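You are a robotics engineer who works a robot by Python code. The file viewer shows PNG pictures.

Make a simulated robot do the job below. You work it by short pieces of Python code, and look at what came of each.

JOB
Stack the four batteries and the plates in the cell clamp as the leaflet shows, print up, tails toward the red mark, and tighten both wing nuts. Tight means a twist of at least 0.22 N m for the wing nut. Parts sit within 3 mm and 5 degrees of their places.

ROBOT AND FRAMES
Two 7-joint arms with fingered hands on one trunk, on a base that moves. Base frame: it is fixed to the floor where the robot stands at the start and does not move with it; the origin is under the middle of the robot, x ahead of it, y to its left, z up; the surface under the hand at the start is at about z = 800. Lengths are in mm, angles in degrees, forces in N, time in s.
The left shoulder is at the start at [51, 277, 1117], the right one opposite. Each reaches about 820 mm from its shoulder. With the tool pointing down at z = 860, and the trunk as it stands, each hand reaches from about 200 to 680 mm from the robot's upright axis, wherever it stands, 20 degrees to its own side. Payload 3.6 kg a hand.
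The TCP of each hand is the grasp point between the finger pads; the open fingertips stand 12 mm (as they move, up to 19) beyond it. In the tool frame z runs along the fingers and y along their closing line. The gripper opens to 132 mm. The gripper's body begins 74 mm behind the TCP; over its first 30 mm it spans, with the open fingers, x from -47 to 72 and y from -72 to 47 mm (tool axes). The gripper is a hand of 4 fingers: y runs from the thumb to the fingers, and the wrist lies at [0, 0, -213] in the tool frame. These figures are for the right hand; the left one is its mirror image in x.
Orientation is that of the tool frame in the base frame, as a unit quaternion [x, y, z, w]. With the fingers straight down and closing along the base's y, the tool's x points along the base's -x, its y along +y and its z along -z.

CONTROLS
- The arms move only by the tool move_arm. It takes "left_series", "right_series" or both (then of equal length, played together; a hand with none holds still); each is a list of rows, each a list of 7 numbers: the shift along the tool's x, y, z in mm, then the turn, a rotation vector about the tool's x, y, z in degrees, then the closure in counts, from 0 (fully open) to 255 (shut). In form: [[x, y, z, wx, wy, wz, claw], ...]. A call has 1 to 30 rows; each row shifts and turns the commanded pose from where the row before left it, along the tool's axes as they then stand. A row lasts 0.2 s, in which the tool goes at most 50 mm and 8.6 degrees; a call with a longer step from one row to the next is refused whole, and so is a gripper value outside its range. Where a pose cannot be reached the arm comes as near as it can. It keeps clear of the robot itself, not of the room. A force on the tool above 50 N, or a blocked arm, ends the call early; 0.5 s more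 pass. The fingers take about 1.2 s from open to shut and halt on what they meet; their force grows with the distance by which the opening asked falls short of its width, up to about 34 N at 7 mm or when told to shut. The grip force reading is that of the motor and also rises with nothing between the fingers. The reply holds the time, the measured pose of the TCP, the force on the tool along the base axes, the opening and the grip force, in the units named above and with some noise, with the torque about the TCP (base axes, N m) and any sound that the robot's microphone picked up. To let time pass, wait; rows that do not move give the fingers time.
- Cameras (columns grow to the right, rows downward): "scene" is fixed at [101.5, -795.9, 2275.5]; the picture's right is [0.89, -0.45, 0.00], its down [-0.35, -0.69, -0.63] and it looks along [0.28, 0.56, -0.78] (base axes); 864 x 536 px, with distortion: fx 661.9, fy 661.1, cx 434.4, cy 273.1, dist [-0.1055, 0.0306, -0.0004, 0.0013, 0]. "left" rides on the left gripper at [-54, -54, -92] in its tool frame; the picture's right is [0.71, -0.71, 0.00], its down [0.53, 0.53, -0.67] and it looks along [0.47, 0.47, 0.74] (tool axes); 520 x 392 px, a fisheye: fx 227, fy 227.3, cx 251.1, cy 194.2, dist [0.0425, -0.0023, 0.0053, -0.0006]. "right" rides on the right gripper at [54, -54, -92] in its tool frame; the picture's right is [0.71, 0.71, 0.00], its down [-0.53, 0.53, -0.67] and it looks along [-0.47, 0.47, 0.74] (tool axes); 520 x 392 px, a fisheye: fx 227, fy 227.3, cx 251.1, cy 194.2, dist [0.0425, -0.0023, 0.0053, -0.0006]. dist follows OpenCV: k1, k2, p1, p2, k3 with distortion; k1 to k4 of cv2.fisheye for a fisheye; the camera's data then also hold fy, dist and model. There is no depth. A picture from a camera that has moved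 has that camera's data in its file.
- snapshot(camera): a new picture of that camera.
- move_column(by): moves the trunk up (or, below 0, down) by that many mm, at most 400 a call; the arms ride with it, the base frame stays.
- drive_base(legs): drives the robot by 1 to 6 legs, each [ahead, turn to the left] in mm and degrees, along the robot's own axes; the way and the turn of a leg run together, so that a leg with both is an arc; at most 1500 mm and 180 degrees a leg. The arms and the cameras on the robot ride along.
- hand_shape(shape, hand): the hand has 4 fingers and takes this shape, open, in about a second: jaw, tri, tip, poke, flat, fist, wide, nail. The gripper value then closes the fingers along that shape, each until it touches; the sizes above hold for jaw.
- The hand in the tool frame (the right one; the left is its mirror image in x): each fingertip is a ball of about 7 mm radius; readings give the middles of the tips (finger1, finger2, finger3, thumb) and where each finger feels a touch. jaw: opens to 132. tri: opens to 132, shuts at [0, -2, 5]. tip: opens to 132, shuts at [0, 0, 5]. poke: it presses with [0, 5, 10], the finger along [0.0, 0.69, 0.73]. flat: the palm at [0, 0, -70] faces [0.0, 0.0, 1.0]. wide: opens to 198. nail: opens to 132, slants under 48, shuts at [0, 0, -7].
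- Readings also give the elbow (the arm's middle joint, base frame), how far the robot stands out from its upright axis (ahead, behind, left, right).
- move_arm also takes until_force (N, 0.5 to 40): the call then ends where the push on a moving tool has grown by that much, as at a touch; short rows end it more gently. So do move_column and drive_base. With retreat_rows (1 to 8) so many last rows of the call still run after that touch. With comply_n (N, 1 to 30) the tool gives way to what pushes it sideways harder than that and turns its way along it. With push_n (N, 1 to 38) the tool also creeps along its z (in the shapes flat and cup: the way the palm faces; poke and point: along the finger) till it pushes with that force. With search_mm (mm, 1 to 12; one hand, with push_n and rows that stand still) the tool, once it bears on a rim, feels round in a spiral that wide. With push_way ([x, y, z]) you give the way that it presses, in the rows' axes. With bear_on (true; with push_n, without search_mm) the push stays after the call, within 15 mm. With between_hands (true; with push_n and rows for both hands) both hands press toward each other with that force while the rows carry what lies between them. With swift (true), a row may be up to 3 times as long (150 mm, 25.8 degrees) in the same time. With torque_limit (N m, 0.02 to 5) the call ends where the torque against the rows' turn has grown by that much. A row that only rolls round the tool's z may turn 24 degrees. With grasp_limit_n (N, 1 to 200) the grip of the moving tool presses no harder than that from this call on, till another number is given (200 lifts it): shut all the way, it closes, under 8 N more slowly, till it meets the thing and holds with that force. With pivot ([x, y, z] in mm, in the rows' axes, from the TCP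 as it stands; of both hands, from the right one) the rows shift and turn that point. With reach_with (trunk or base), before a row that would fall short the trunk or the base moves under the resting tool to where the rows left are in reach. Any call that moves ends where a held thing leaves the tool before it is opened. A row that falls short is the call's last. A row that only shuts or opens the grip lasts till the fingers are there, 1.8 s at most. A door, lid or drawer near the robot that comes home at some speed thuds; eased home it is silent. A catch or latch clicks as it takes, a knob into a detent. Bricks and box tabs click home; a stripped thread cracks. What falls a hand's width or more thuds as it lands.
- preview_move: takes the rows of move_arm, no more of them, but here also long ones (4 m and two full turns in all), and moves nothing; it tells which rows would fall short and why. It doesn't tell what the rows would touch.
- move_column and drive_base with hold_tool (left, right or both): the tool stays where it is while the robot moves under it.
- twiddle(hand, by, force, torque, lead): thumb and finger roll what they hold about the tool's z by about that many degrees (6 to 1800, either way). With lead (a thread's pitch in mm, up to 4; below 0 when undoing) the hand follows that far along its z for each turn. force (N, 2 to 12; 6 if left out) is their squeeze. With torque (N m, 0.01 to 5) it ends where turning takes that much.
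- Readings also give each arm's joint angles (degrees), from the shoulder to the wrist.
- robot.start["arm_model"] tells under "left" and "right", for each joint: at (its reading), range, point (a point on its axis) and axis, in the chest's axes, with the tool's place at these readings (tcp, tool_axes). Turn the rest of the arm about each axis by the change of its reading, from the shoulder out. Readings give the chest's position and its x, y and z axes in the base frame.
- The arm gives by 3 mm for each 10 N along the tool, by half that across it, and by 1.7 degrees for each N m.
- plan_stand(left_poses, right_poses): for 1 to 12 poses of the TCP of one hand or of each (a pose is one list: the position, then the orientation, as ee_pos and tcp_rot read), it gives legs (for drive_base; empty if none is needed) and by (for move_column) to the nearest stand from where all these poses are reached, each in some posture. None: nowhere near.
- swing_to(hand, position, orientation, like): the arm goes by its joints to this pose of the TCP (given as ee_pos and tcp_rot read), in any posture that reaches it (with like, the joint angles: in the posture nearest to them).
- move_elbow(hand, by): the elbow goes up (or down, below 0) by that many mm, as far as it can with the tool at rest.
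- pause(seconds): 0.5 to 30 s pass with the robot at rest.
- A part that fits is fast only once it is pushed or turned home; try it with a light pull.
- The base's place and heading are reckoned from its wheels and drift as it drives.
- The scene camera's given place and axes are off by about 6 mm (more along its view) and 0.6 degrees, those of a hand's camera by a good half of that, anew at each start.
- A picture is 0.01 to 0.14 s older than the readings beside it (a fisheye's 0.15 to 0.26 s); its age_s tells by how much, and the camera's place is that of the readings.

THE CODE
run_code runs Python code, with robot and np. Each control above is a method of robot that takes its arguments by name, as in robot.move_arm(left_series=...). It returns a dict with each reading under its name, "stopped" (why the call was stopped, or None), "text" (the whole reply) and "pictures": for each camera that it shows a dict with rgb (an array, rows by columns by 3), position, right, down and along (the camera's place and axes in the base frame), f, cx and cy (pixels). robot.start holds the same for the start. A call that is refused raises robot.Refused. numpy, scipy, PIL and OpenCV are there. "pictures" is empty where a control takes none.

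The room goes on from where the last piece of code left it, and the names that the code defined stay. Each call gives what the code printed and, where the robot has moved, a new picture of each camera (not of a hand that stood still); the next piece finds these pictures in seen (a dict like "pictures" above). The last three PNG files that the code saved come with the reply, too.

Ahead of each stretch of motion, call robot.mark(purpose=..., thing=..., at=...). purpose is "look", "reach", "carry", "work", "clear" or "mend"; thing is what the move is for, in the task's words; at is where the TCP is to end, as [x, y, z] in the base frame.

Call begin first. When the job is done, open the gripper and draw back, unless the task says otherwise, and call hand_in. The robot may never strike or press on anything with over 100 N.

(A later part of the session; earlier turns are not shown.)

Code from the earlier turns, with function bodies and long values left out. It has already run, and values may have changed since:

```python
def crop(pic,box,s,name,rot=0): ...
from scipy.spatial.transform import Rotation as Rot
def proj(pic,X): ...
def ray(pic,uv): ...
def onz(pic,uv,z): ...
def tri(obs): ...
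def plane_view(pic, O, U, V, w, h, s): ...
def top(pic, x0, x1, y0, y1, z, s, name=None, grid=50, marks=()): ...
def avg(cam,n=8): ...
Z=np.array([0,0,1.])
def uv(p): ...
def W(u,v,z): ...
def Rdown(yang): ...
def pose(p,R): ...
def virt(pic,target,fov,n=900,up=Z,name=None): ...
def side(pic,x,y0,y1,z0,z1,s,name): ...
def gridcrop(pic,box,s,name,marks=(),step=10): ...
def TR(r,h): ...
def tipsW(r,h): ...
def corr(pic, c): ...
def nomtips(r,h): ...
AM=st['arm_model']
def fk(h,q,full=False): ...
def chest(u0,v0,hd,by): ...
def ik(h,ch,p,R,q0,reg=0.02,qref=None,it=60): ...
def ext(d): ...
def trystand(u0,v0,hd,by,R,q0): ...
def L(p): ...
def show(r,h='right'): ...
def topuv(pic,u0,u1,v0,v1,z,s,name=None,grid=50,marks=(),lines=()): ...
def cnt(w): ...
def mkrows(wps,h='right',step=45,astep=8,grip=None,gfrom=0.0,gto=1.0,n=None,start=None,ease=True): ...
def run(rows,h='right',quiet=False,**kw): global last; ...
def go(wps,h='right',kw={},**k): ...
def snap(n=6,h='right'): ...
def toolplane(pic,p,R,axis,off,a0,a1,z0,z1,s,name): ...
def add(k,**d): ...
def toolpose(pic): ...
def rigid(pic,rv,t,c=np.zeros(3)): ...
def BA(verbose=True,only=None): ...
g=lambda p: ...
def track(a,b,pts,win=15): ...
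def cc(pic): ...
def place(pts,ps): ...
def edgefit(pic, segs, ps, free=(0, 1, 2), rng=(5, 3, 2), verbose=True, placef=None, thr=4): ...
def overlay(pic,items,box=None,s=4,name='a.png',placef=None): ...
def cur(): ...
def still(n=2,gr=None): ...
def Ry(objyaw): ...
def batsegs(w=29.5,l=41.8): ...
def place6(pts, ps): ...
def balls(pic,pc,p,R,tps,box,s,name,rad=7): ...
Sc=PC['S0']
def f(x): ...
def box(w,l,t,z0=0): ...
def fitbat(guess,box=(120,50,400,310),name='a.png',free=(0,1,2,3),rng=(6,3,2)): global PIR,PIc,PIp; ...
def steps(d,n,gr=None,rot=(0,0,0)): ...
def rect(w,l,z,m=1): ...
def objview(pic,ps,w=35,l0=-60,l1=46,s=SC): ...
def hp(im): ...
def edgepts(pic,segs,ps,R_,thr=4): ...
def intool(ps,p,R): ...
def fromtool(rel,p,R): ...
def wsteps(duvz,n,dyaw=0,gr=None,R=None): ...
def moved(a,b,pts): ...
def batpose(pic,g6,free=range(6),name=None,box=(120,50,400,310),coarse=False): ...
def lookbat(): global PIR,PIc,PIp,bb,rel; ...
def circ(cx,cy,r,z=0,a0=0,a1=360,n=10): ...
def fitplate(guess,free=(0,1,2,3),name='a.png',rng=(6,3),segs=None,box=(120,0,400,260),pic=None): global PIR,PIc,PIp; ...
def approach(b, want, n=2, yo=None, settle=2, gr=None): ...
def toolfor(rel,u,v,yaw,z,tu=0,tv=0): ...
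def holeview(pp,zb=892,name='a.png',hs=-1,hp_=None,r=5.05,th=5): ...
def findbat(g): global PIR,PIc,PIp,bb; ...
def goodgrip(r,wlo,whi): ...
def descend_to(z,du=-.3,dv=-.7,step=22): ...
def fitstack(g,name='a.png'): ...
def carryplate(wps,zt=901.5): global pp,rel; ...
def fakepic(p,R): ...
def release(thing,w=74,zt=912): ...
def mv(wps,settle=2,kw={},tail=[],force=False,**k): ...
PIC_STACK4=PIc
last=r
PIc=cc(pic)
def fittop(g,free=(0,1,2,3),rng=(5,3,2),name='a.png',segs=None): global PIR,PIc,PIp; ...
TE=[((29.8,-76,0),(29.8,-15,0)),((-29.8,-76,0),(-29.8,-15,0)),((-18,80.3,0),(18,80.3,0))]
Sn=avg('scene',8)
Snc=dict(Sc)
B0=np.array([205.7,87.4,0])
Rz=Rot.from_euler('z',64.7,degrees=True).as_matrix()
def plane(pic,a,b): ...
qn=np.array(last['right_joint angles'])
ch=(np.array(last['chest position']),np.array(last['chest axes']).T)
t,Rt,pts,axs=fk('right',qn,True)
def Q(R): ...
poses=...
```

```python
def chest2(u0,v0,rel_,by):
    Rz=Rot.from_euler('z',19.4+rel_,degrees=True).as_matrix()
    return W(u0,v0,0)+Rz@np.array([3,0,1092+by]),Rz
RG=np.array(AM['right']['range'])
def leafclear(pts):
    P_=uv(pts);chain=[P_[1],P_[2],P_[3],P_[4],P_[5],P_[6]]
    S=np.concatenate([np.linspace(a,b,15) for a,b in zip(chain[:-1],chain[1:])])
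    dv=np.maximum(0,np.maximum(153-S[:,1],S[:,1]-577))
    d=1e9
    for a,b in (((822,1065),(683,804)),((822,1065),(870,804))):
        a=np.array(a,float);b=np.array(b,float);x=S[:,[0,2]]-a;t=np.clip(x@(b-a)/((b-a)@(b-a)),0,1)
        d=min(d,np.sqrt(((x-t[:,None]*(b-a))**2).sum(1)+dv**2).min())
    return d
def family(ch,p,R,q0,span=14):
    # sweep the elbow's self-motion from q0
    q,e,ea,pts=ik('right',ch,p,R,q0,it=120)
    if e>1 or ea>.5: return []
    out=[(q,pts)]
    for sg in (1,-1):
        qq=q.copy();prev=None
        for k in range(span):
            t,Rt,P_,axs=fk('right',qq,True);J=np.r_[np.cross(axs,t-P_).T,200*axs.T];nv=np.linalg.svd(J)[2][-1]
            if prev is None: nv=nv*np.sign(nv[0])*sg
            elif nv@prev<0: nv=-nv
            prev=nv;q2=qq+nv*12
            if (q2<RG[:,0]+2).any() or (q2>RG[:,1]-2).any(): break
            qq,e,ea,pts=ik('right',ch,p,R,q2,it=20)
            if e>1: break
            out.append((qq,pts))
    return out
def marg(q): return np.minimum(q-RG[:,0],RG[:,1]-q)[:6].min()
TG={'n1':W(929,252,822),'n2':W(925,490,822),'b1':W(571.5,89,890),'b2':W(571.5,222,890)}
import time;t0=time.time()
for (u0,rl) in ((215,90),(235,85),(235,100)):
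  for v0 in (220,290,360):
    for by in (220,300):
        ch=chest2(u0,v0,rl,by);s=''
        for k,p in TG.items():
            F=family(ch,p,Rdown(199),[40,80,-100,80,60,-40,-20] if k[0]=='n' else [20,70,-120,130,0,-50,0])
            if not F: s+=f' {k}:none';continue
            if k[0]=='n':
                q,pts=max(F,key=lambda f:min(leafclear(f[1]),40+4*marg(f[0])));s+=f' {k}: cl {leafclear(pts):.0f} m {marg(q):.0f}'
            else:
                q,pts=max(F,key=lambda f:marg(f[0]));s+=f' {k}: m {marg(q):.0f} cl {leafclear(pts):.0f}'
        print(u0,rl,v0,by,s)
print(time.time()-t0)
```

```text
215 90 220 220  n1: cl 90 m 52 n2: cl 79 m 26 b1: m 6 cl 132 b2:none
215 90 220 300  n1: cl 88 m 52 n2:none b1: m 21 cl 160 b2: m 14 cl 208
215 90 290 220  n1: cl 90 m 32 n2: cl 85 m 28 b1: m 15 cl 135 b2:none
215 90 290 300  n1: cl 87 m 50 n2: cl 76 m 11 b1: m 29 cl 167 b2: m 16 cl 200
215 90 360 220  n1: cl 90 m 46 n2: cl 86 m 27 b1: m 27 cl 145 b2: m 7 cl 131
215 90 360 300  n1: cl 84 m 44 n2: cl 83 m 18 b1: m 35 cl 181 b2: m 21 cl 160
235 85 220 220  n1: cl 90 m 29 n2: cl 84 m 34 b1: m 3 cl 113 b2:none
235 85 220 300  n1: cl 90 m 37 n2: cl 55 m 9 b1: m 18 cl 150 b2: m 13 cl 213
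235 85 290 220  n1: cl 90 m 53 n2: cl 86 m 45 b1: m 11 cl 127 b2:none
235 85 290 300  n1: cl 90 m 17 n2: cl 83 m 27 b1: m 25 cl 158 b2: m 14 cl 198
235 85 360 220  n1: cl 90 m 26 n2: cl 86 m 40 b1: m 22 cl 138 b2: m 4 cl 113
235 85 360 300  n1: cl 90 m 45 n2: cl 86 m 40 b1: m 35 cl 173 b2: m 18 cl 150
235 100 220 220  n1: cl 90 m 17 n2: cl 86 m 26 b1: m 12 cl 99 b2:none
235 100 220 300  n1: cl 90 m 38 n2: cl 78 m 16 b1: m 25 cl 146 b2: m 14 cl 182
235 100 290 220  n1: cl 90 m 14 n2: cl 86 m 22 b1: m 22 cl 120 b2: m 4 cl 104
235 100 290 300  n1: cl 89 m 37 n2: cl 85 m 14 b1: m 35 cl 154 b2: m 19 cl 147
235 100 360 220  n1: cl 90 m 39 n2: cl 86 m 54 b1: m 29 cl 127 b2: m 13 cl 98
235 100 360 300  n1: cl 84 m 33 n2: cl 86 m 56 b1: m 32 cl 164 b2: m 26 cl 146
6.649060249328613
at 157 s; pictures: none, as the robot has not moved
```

```python
robot.mark(purpose='clear',thing='top plate',at=L(W(572,156,975)))
run(still(1,cnt(48))+still(1))
r=robot.move_column(by=80);last=r;show(r,'right');print([l for l in r['text'].split('\n') if l.startswith(('trunk','chest','stop','left_ee'))])
pic,_,_=snap(6);PIc=cc(pic);PIp,PIR=toolpose(pic);PIC_TOP=PIc
TE2=[((29.8,-76,0),(29.8,76,0)),((-29.8,-76,0),(-29.8,76,0)),((-22,80.3,0),(-8,80.3,0)),((8,80.3,0),(22,80.3,0))]
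x=edgefit(PIc,TE2,[571.9,156.3,-.2,874.6,0,0],free=(0,1,2,3),placef=place6,rng=(4,2))
overlay(PIc,[(TE2,x)],(150,0,350,220),5,'a.png',place6)
```

```text
t 159.9 stop: None | uvz [572.7 156.4 894.3] yaw 154.27 zax [-0.005  0.003 -1.   ] F [-1.3  0.3  0.2] M [ 0.   -0.02 -0.02] w 22.1 gf 10.4
   q [72.2, 39.0, -102.8, 108.4, 67.3, -60.0, 1.5] elbow [ 732.  -33. 1258.] tips [[18.0, 0.0, 4.7], [0.7, 15.5, 5.5], [-16.2, 0.3, 4.4], [0.7, -18.7, 5.9]] {'right_touch': [[13.5, -0.4, 4.8], [0.3, 11.9, 4.8], [-12.5, -0.6, 5.3], [0.1, -13.2, 4.6]]}
   >> ["right joints allow a turn about the tool's z of: [240.0, -190.0]"]
t 161.4 stop: None | uvz [573.5 157.1 974.3] yaw 154.58 zax [-0.001  0.004 -1.   ] F [ 0.5 -0.1 -1.8] M [0. 0. 0.] w 22.6 gf 14.0
   q [58.2, 39.9, -86.7, 108.3, 60.9, -73.1, -5.5] elbow [ 728.  -72. 1284.] tips [[17.3, -0.3, 5.2], [0.7, 15.5, 5.5], [-16.0, 0.4, 4.5], [-0.3, -16.4, 5.3]] {'right_touch': [[14.0, 0.1, 4.7], [0.6, 12.5, 5.6], [-12.9, -0.5, 3.9], [-0.2, -13.3, 5.5]]}
['left_ee_pos: [87.5, 618.1, 1416.3]', 'trunk travel left (down, up): [-671.0, 5.0]', 'chest position: [208.1, 89.3, 1394.8]', 'chest axes: [[0.4273, 0.9041, -0.0007], [-0.9041, 0.4273, 0.0], [0.0003, 0.0006, 1.0]]']
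fit [570.6  153.11  -0.73 873.28   0.     0.  ] n 69 / 166 med 0.68 [-0.0, -0.1, 0.0, None]
at 161 s; pictures: scene, right, left, a.png
```

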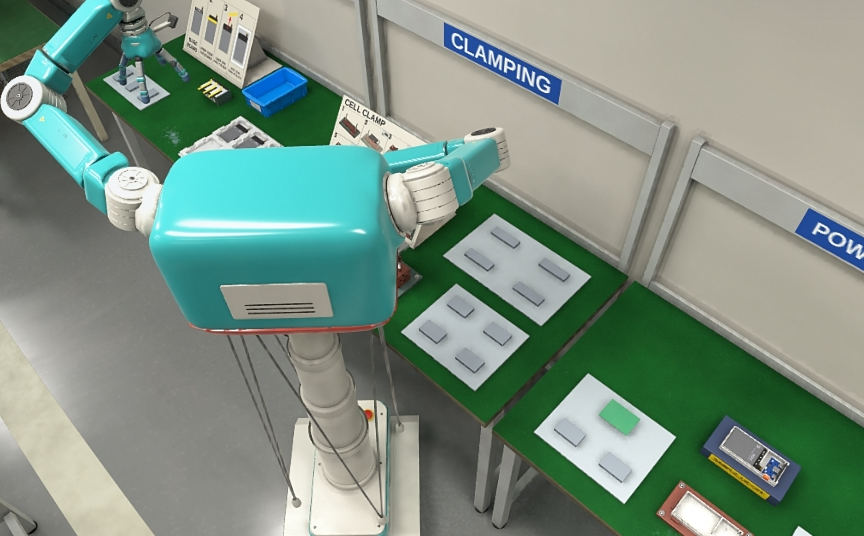

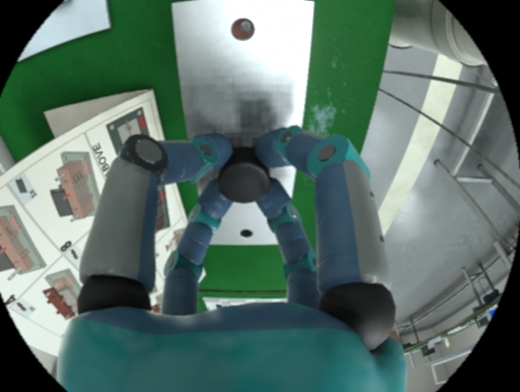

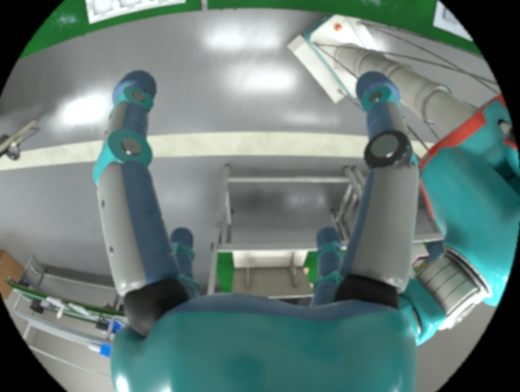

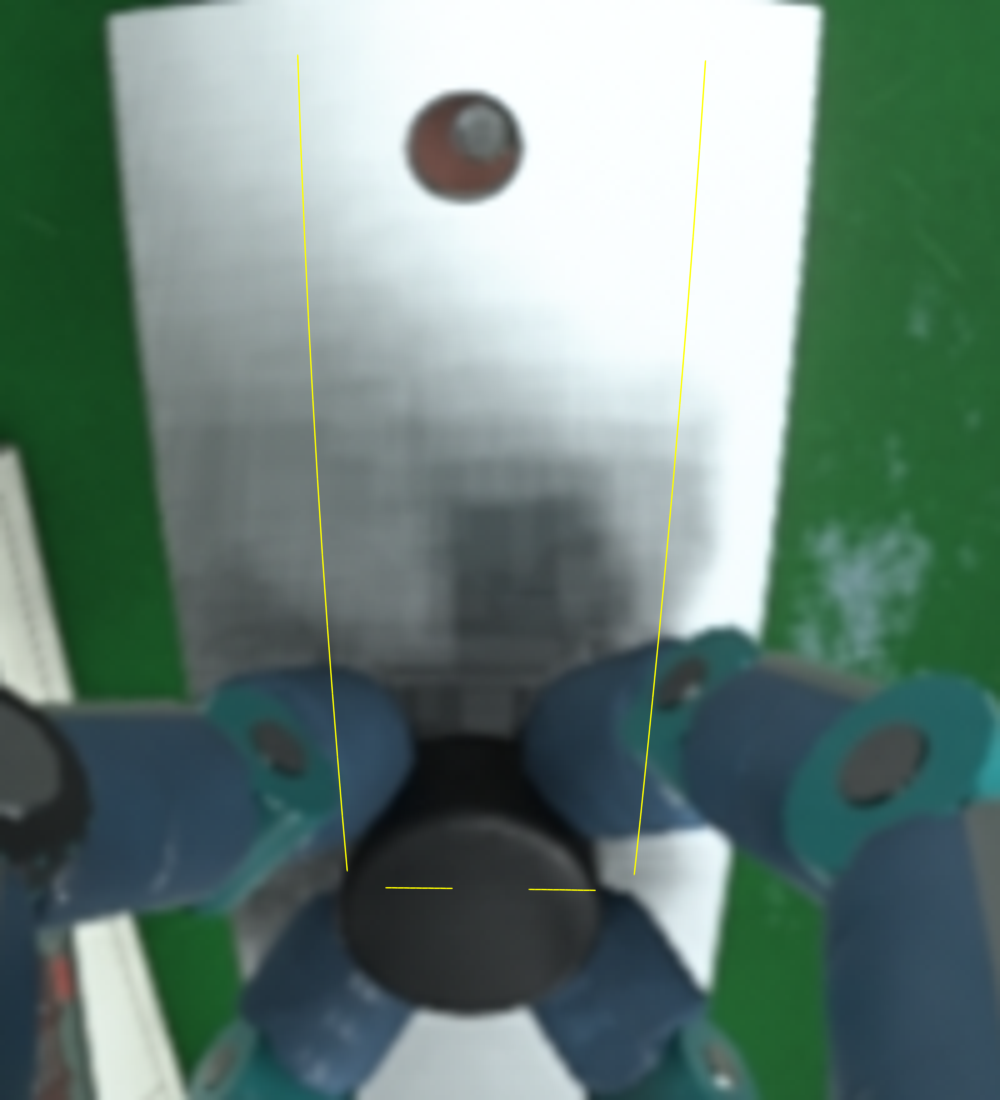

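```python
robot.mark(purpose='mend',thing='top plate',at=L(W(572,156,893)))
tpz=fittop(None,free=range(6),rng=(4,2,1.6),name='b.png');tpz[4:]=0
tpz=fittop(tpz,rng=(3,2,1.6),name='b.png');rel=intool(tpz,PIp,PIR)
holeview(tpz,890.3)
print(tpz)
```

```text
fit [572.27 156.54   0.04 955.1    0.4   -1.04] n 134 / 134 med 0.19 [-0.3, -0.3, -0.3, -0.2, -0.2, -0.2, -0.2, -0.2, -0.1, -0.3, -0.4, -0.2, -0.2, -0.1, -0.2, -0.1, 1.0, 1.1, 1.1, 0.7, 0.5, 0.3, -0.1, -0.1, -0.3, -0.2, 0.2, 0.6, -0.0, -0.0, 0.1]
in tool [-1.12  1.03 17.28] tcp [572.2 155.  972.4]
fit [572.39 156.6    0.02 955.1    0.     0.  ] n 134 / 134 med 0.3 [0.1, 0.1, 0.1, 0.0, -0.2, -0.2, -0.3, -0.4, -0.4, -0.6, -0.6, -0.4, -0.2, -0.1, 0.0, 0.1, 1.0, 0.7, 0.7, 0.3, 0.0, -0.1, -0.2, 0.0, -0.0, 0.2, 0.6, 1.0, 0.1, -0.3, 0.6]
in tool [-1.26  0.99 17.27] tcp [572.2 155.  972.4]
hole [572.41  90.3  955.1 ]
[572.39341592 156.60455099   0.01585129 955.10229721   0.           0.        ]
at 161 s; pictures: b.png, a.png
```

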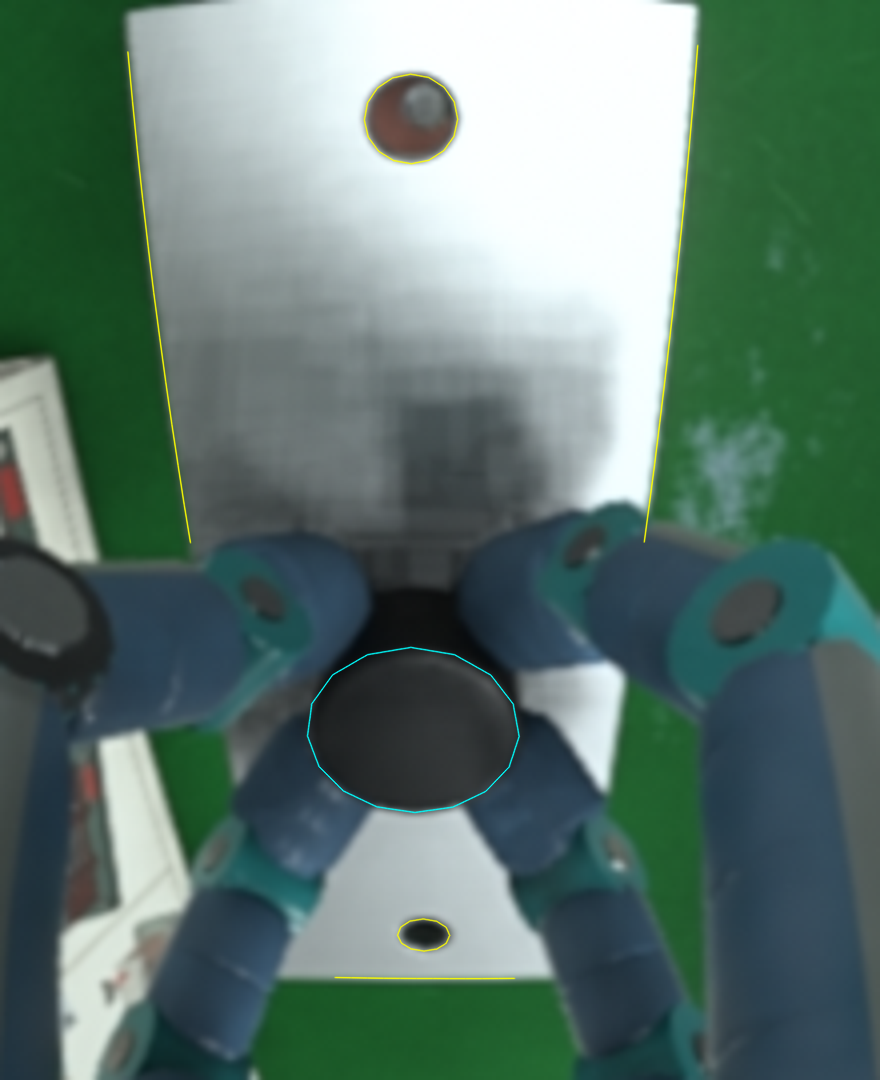

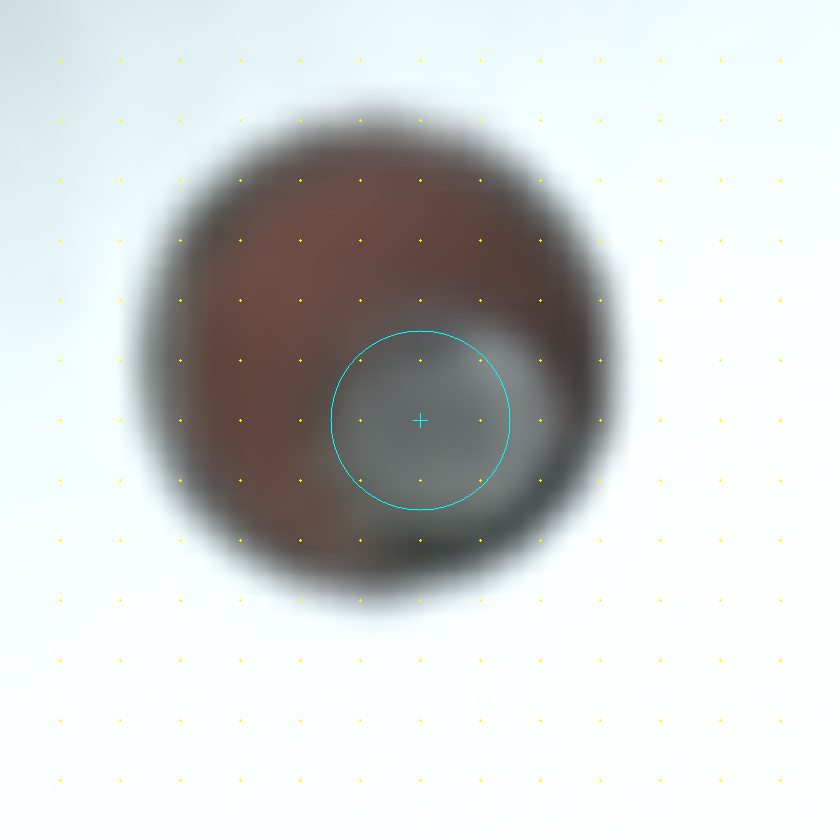

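```python
run(wsteps([0,-.2,-12],1)+wsteps([0,-.2,-28],1)+wsteps([0,0,-11],1)+still(2))
tpz=fittop(None,rng=(3,2,1.6),name='b.png');rel=intool(tpz,PIp,PIR)
holeview(tpz,890.3)
```

```text
t 162.5 stop: None | uvz [573.3 155.5 921.4] yaw 154.68 zax [-0.     0.002 -1.   ] F [-0.6 -0.4 -2.3] M [-0.01  0.01  0.02] w 22.6 gf 14.2
   q [54.1, 36.3, -89.0, 100.4, 57.0, -68.5, -8.0] elbow [ 710.  -72. 1256.] tips [[17.3, -0.3, 5.2], [0.7, 15.5, 5.5], [-16.0, 0.4, 4.5], [-0.3, -16.4, 5.3]] {'right_touch': [[14.1, -0.3, 5.7], [0.1, 12.1, 5.1], [-13.1, -0.4, 3.9], [0.5, -13.2, 4.4]]}
   >> ["right joints allow a turn about the tool's z of: [240.0, -200.0]"]
fit [572.59 154.88   0.1  902.     0.09  -0.04] n 133 / 134 med 0.2 [0.1, 0.0, 0.1, 0.1, -0.0, -0.2, -0.3, -0.5, -0.3, -0.4, -0.5, -0.2, -0.0, 0.1, 0.2, 0.3, 1.0, 1.1, 0.9, 0.7, 0.2, 0.1, -0.1, -0.2, -0.0, 0.0, 0.3, 0.8, -0.1, -0.2, -0.0]
in tool [-1.16  0.92 17.29] tcp [572.4 153.3 919.3]
hole [572.71  88.58 901.9 ]
at 163 s; pictures: scene, right, b.png, a.png
```

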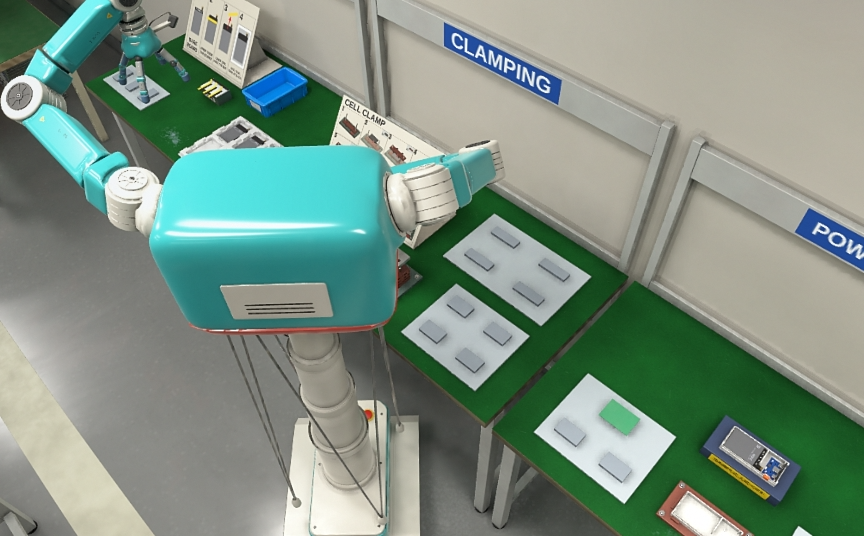

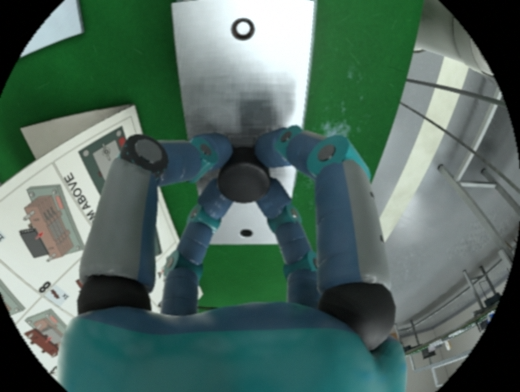

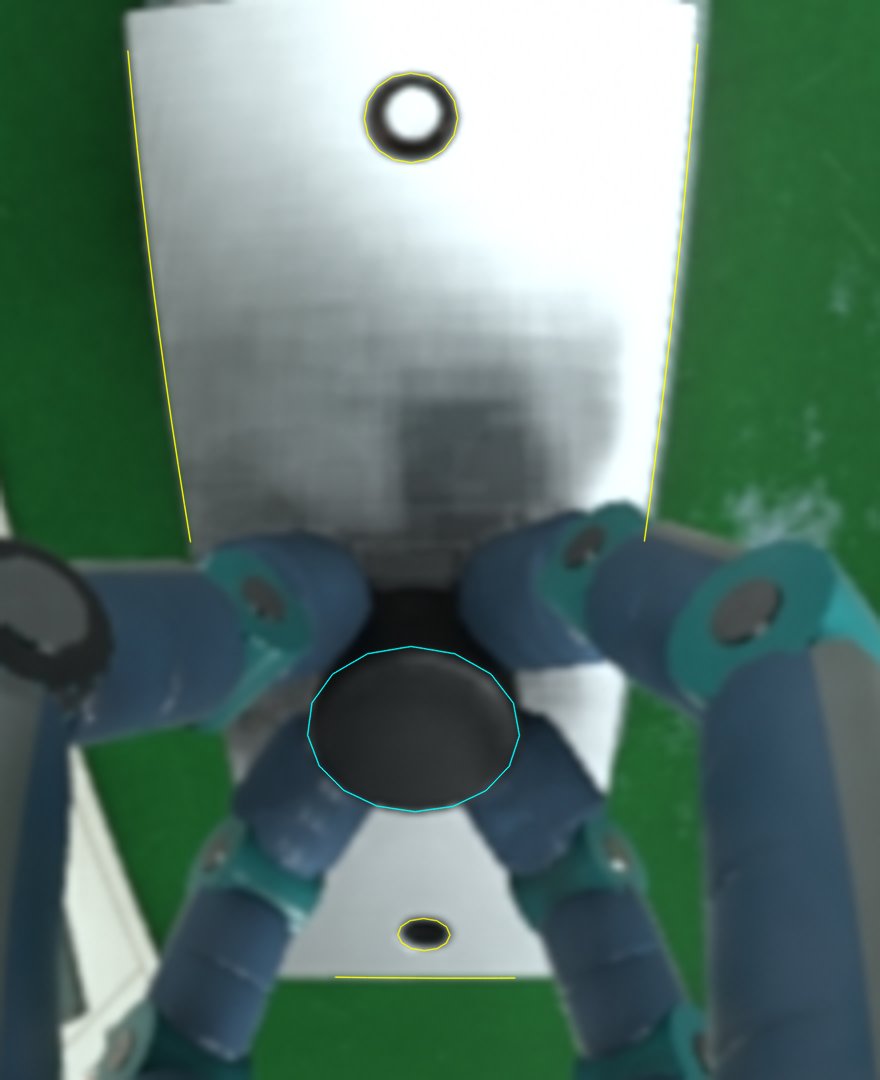

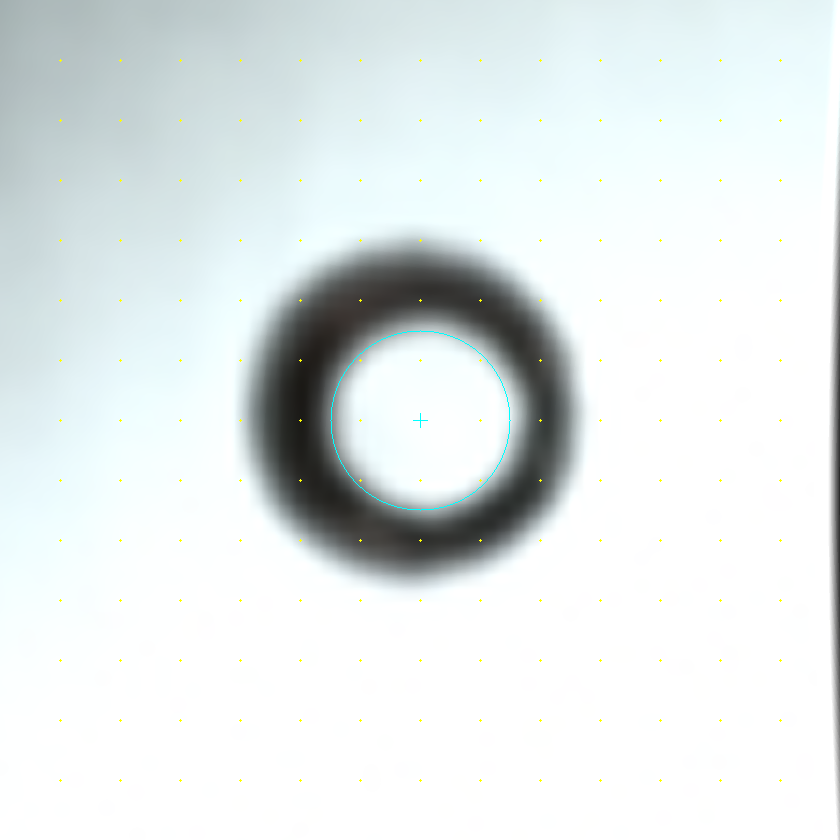

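```python
r=run(wsteps([0,-.2,-24],6)+wsteps([0,0,-6],4)+still(2),until_force=4)
tpz=fittop(None,rng=(3,2,1.6),name='b.png',segs=TE)
```

```text
t 165.4 stop: None | uvz [572.9 155.8 892.8] yaw 154.68 zax [-0.001  0.006 -1.   ] F [-0.2  0.5 -1.8] M [-0.03  0.02  0.02] w 22.5 gf 14.3
   q [51.9, 34.1, -90.1, 95.4, 55.2, -65.7, -9.7] elbow [ 701.  -71. 1242.] tips [[17.3, -0.3, 5.2], [0.7, 15.5, 5.5], [-16.0, 0.2, 4.7], [-0.3, -16.4, 5.3]] {'right_touch': [[12.6, 0.1, 5.5], [0.2, 11.6, 5.1], [-12.0, -0.4, 4.8], [0.4, -13.8, 5.2]]}
   >> ["right joints allow a turn about the tool's z of: [240.0, -190.0]"]
fit [574.19 156.5   -0.05 875.02   0.05   0.06] n 75 / 78 med 0.12 [0.0, 0.1, 0.0]
in tool [-1.11  0.63 17.52] tcp [573.9 155.2 892.5]
at 165 s; pictures: scene, right, b.png
```

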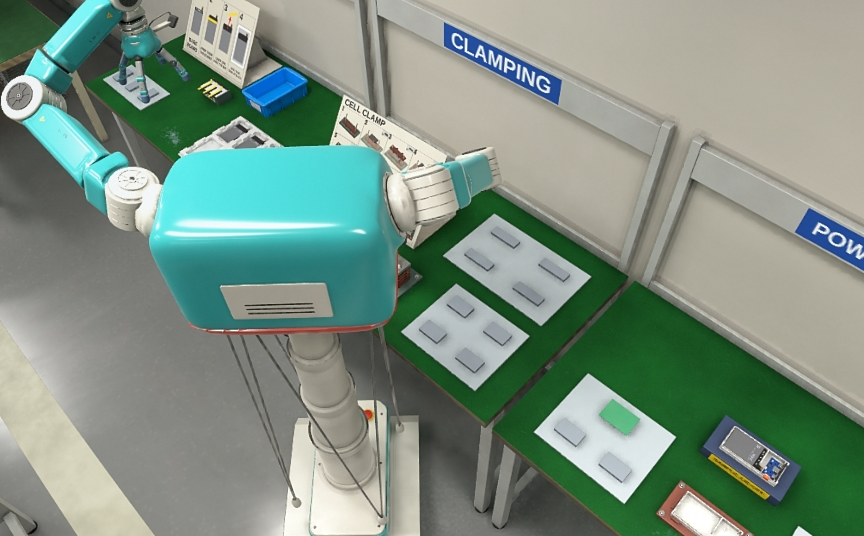

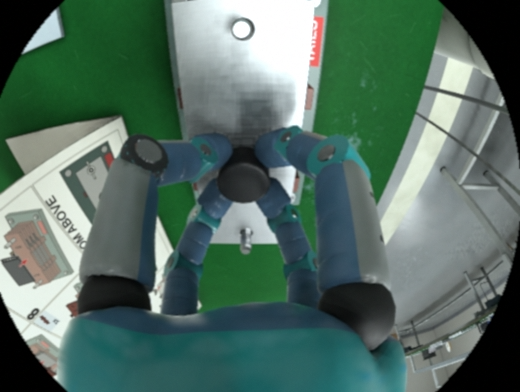

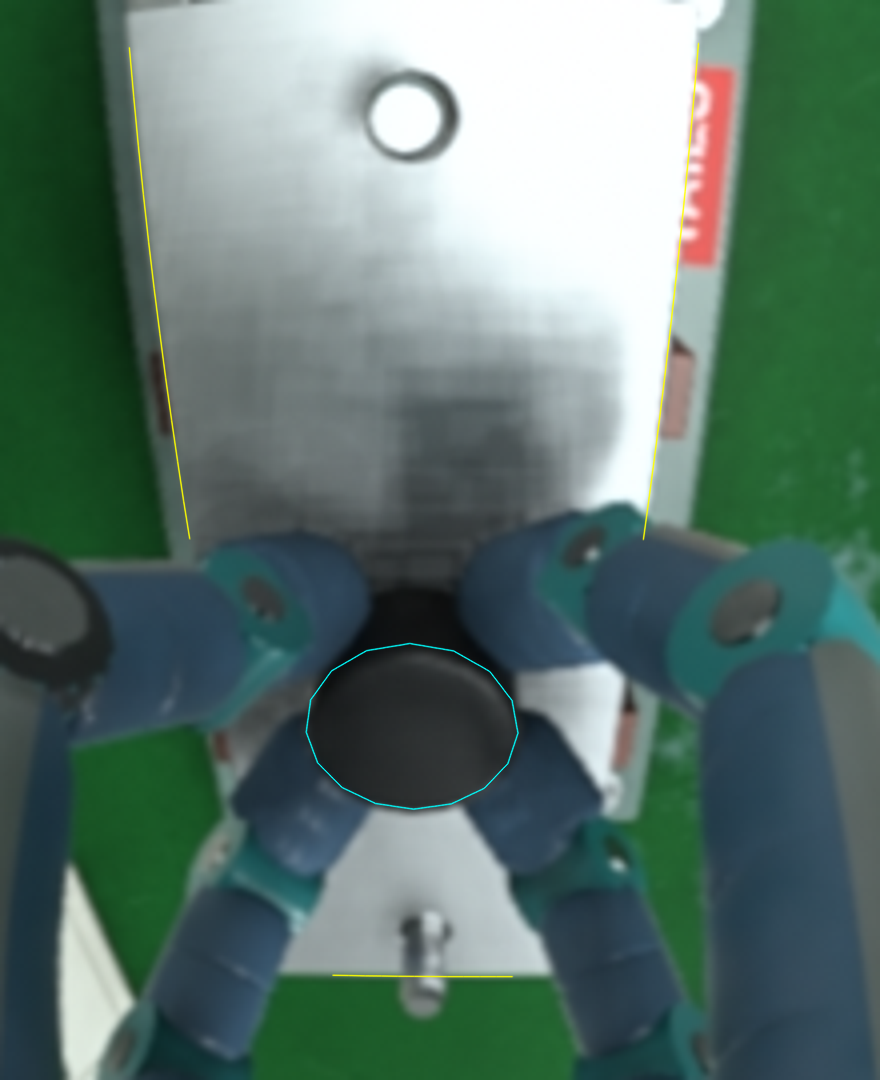

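```python
robot.mark(purpose='clear',thing='top plate',at=L(W(572,156,960)))
gg=cnt(50)
r=run(wsteps([0,0,-.8],1)+still(2,gg))
if r['right_grip_width']>36 and not r.get('right_touch'):
    run(wsteps([0,0,12],1,gr=gg)+wsteps([0,0,40],1,gr=gg)+wsteps([0,0,16],1,gr=gg)+still(2,gg))
    pic,_,_=snap(6);PIc=cc(pic);PIp,PIR=toolpose(pic);PIC_TOP=PIc
    x=edgefit(PIc,TE2,[572.5,156.3,-.1,874.6,0,0],free=(0,1,2,3),placef=place6,rng=(4,2))
    overlay(PIc,[(TE2,x)],(150,0,350,220),5,'a.png',place6)
```

```text
t 167.0 stop: None | uvz [573.2 155.1 892.7] yaw 154.68 zax [-0.001  0.006 -1.   ] F [ 1.  -0.6 -0.4] M [-0.01  0.    0.  ] w 50.7 gf 0.0
   q [51.8, 34.0, -90.1, 95.3, 55.1, -65.7, -9.7] elbow [ 701.  -69. 1240.] tips [[31.6, -0.7, 5.1], [-0.7, 32.4, 5.3], [-32.2, -0.5, 4.3], [-0.4, -31.1, 4.9]] {}
   >> ["right joints allow a turn about the tool's z of: [240.0, -190.0]"]
t 168.1 stop: None | uvz [573.8 153.8 959.2] yaw 154.68 zax [-0.001  0.006 -1.   ] F [1.  0.9 0.1] M [-0.01  0.04  0.  ] w 50.7 gf 0.1
   q [56.5, 39.2, -86.7, 106.5, 59.4, -72.4, -6.5] elbow [ 721.  -73. 1274.] tips [[31.6, -0.7, 5.1], [-0.7, 32.4, 5.3], [-32.2, -0.5, 4.3], [-0.4, -31.1, 4.9]] {}
   >> ["right joints allow a turn about the tool's z of: [240.0, -200.0]"]
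fit [573.18 154.23   0.25 876.     0.     0.  ] n 154 / 166 med 0.11 [0.0, 0.0, 0.0, 0.0]
at 168 s; pictures: scene, right, a.png
```

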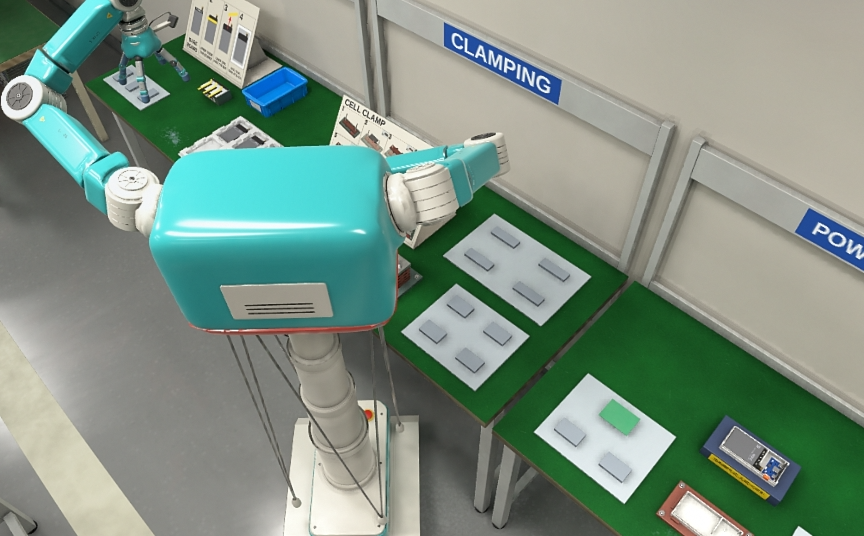

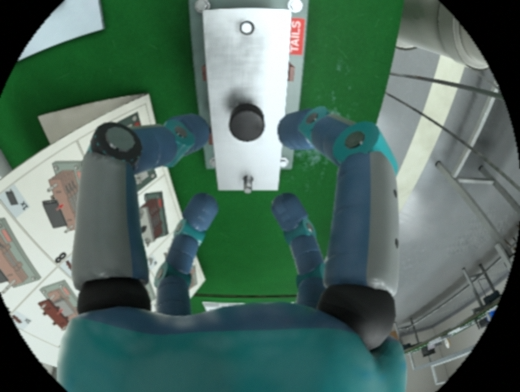

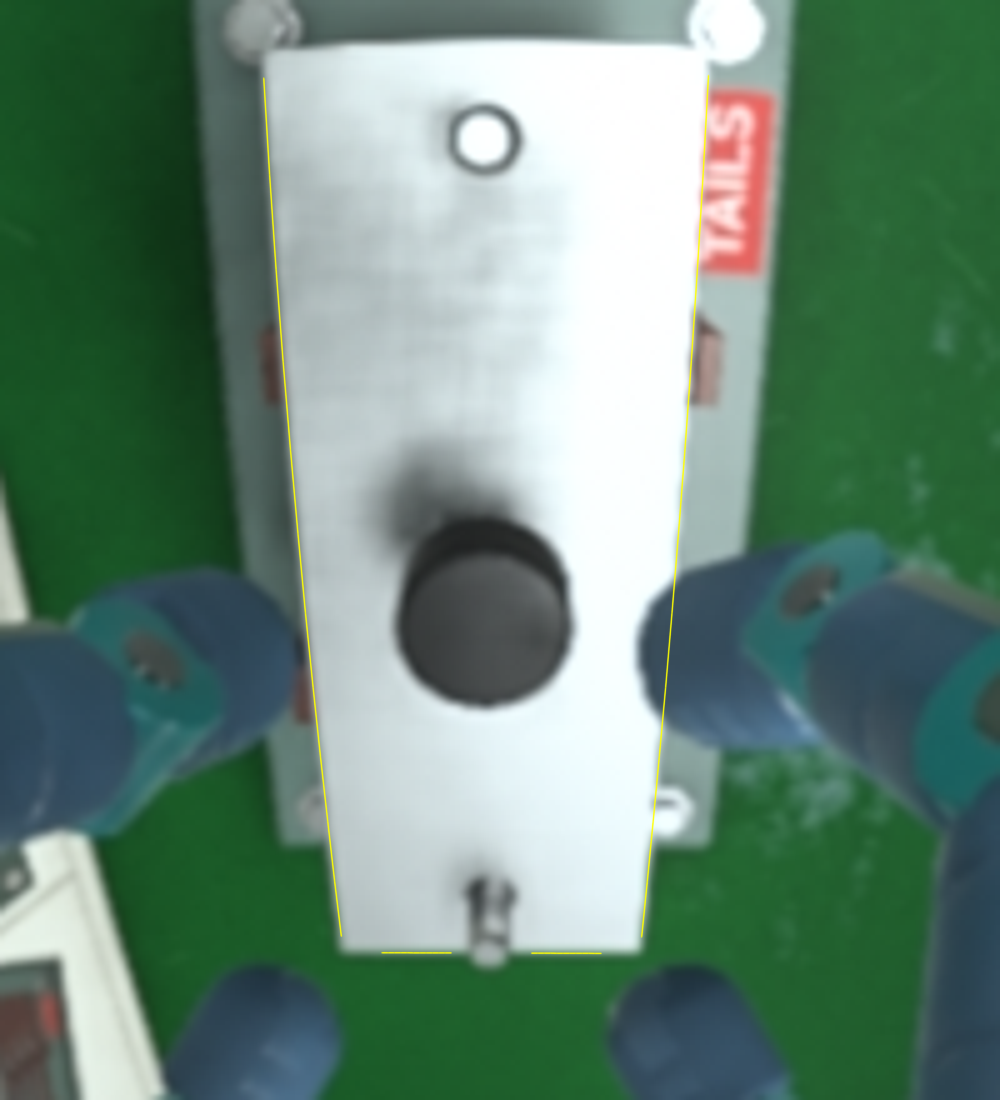

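```python
def basepose(r):
    x,y,h=r['robot x, y, heading'];return uv(np.array([x,y,0]))[:2].round(1),round(h-19.4,1)
robot.mark(purpose='reach',thing='wing nuts',at=L(W(925,490,825)))
r=robot.drive_base(legs=[[-28,37]]);last=r;show(r,'right');print(basepose(r),r['stopped'])
print([l for l in r['text'].split('\n') if not l.startswith(('left_','right_'))])
```

```text
t 170.7 stop: None | uvz [431.6 312.9 959.6] yaw 192.09 zax [-0.004  0.002 -1.   ] F [ 0.4  0.4 -0.2] M [-0.   -0.01  0.03] w 50.7 gf 0.1
   q [56.6, 38.9, -86.6, 106.4, 59.5, -72.5, -6.4] elbow [ 689.  223. 1274.] tips [[31.6, -0.7, 5.1], [-0.7, 32.4, 5.3], [-32.2, -0.5, 4.3], [-0.4, -31.1, 4.9]] {}
(array([239.3, -13. ]), 82.7) None
['time_s: 170.7', 'trunk travel left (down, up): [-671.0, 4.0]', 'robot x, y, heading: [230.0, 67.2, 102.1]', 'stands out: [509.0, 259.0, 577.0, 478.0]', 'chest position: [232.3, 71.6, 1394.0]', 'chest axes: [[-0.2094, 0.9778, -0.0008], [-0.9778, -0.2094, 0.0], [-0.0002, 0.0008, 1.0]]']
at 171 s; pictures: scene, right, left
```

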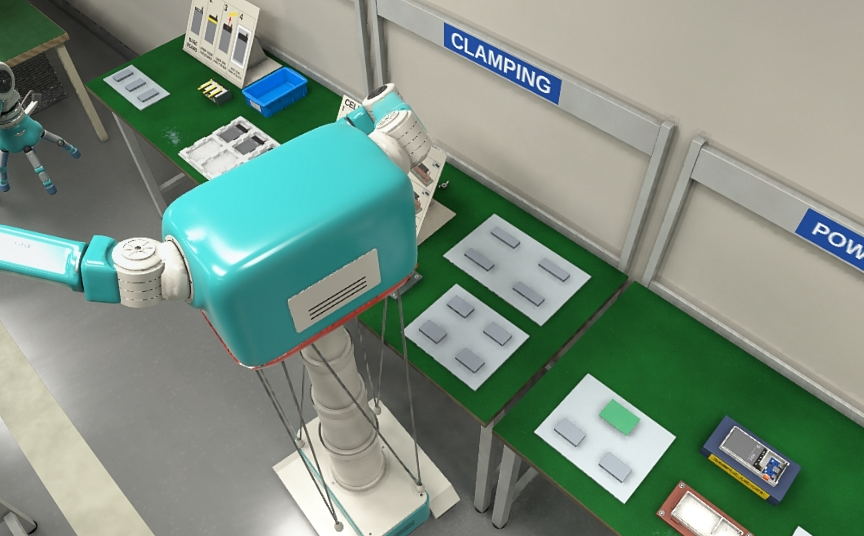

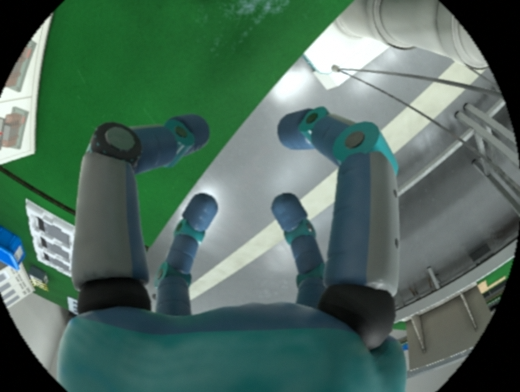

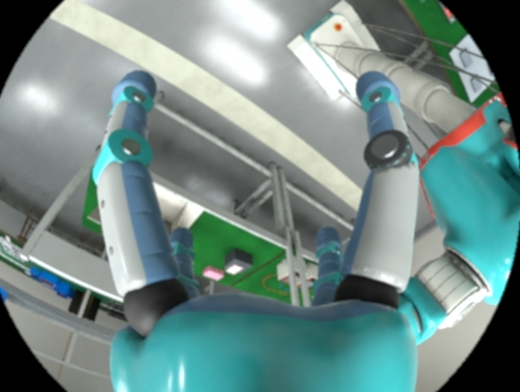

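```python
pic,_,_=snap(6);PIc=cc(pic);PIp,PIR=toolpose(pic)
g=PIc['rgb'].astype(int);green=(g[...,1]-g[...,0]>25)&(g[...,1]-g[...,2]>25)
pts_=[]
for row in (20,50,80,110,140,170):
    xs=np.where(green[row,215:380])[0]+215
    # last pixel of the first green run
    k=np.where(np.diff(xs)>3)[0];xe=xs[k[0]] if len(k) else xs[-1];pts_.append([xe+.5,row])
print(pts_);print(uv(onz(PIc,np.array(pts_),804)).round(1))
Sn=avg('scene',8);Snc=dict(Sc);Snc['rgb']=Sn['rgb']
gridcrop(Snc,(260,270,480,536),4,'a.png')
B0=np.array([230,67.2,0]);Rz=Rot.from_euler('z',102.1,degrees=True).as_matrix()
for nm,X in (('front right anchor',[127,-161,300]),('rear right',[-176,-112,300]),('rod A at bench',[113,-146,804])): print(nm,proj(Snc,B0+Rz@np.array(X)).round(0),uv(B0+Rz@np.array(X)).round(0))
```

```text
Traceback (most recent call last):
  File "code118", line 7, in <module>
    k=np.where(np.diff(xs)>3)[0];xe=xs[k[0]] if len(k) else xs[-1];pts_.append([xe+.5,row])
                                                            ~~^^^^
IndexError: index -1 is out of bounds for axis 0 with size 0
at 171 s; pictures: none, as the robot has not moved
```

```python
print(pts_);print(uv(onz(PIc,np.array(pts_),804)).round(1))
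Sn=avg('scene',8);Snc=dict(Sc);Snc['rgb']=Sn['rgb']
B0=np.array([230,67.2,0]);Rz=Rot.from_euler('z',102.1,degrees=True).as_matrix();mk=[]
for nm,X in (('front right anchor',[127,-161,300]),('rear right',[-176,-112,300]),('rod A at bench',[113,-146,804]),('fr',[116,-161,250]),('rr',[-187,-109,250])): mk.append(proj(Snc,B0+Rz@np.array(X))[0]);print(nm,mk[-1].round(0),uv(B0+Rz@np.array(X)).round(0))
gridcrop(Snc,(260,270,480,536),4,'a.png',marks=mk)
```

```text
[[np.float64(334.5), 20], [np.float64(305.5), 50], [np.float64(278.5), 80], [np.float64(252.5), 110], [np.float64(228.5), 140]]
[[410.9 198.8 804. ]
 [411.2 242.4 804. ]
 [411.1 284.9 804. ]
 [411.2 329.2 804. ]
 [410.6 377.1 804. ]]
front right anchor [374. 401.] [415.  93. 300.]
rear right [419. 478.] [ 328. -202.  300.]
rod A at bench [357. 320.] [398.  81. 804.]
fr [377. 410.] [414.  82. 250.]
rr [421. 487.] [ 324. -212.  250.]
at 171 s; pictures: a.png
```

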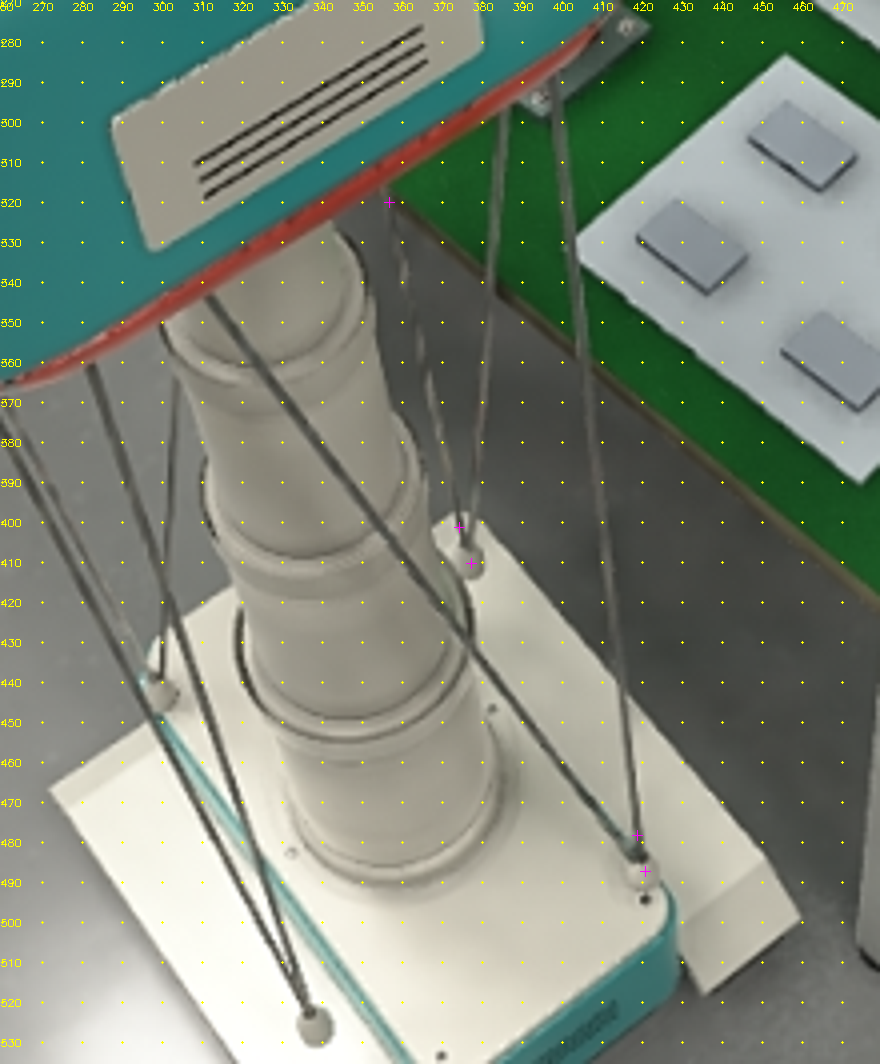

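```python
def planeR(pic,a,b,B,hd):
    n,d=plane(pic,a,b);Rz=Rot.from_euler('z',hd,degrees=True).as_matrix();return Rz.T@n,d-n@B
Bo=np.array([205.7,87.4,0]);Bn=np.array([230,67.2,0])
for nm,a,b in (('A',((399,423),(383.5,348)),((375.5,402),(355,315))),('C',((399,423),(383.5,348)),((377.5,403),(386,297))),('D',((381.5,517),(374,352)),((419.5,483),(399,290)))):
    n1,d1=planeR(Snc,*a,Bo,64.7);n2,d2=planeR(Snc,*b,Bn,102.1)
    print(nm,[np.linalg.solve(np.array([n1,n2,Z]),[d1,d2,z]).round(0).tolist() for z in (270,790,1150)])
```

```text
A [[121.0, -163.0, 270.0], [115.0, -146.0, 790.0], [111.0, -134.0, 1150.0]]
C [[118.0, -163.0, 270.0], [22.0, -164.0, 790.0], [-45.0, -164.0, 1150.0]]
D [[-180.0, -110.0, 270.0], [-126.0, -139.0, 790.0], [-88.0, -160.0, 1150.0]]
at 171 s; pictures: none, as the robot has not moved
```

```python
Rz=Rot.from_euler('z',102.1,degrees=True).as_matrix()
for z in (150,200,235,250):
    X=onz(Snc,np.array([[451,484],[459,499],[435,518],[272,466.5],[428,500],[377,410],[299.5,443],[420,488],[338,526]]),z)
    print(z,((X-Bn)@Rz).round(0)[:,:2].tolist(),'| uv',uv(X[:2]).round(0)[:,:2].tolist())
gridcrop(Snc,(440,380,560,536),6,'a.png')
print('leg foot',uv(onz(Snc,np.array([[474,508],[481,513],[488,508]]),0)).round(0))
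print('edge',uv(onz(Snc,np.array([[384,340],[410,362],[450,396],[478,419]]),800)).round(0))
```

```text
150 [[-209.0, -214.0], [-265.0, -202.0], [-264.0, -102.0], [216.0, 219.0], [-204.0, -122.0], [165.0, -184.0], [231.0, 99.0], [-155.0, -126.0], [-91.0, 156.0]] | uv [[425.0, -248.0], [406.0, -301.0]]
200 [[-223.0, -202.0], [-278.0, -190.0], [-277.0, -92.0], [191.0, 221.0], [-218.0, -111.0], [142.0, -173.0], [206.0, 104.0], [-171.0, -116.0], [-108.0, 160.0]] | uv [[411.0, -260.0], [392.0, -313.0]]
235 [[-234.0, -193.0], [-287.0, -181.0], [-286.0, -85.0], [174.0, 223.0], [-228.0, -104.0], [125.0, -164.0], [188.0, 108.0], [-182.0, -109.0], [-120.0, 162.0]] | uv [[401.0, -269.0], [383.0, -321.0]]
250 [[-238.0, -189.0], [-291.0, -178.0], [-290.0, -82.0], [167.0, 223.0], [-233.0, -101.0], [119.0, -161.0], [181.0, 109.0], [-187.0, -106.0], [-125.0, 163.0]] | uv [[397.0, -273.0], [379.0, -324.0]]
leg foot [[ 459. -326.    0.]
 [ 463. -355.    0.]
 [ 492. -361.    0.]]
edge [[ 407.  -17.  800.]
 [ 407. -115.  800.]
 [ 406. -256.  800.]
 [ 406. -349.  800.]]
at 171 s; pictures: a.png
```

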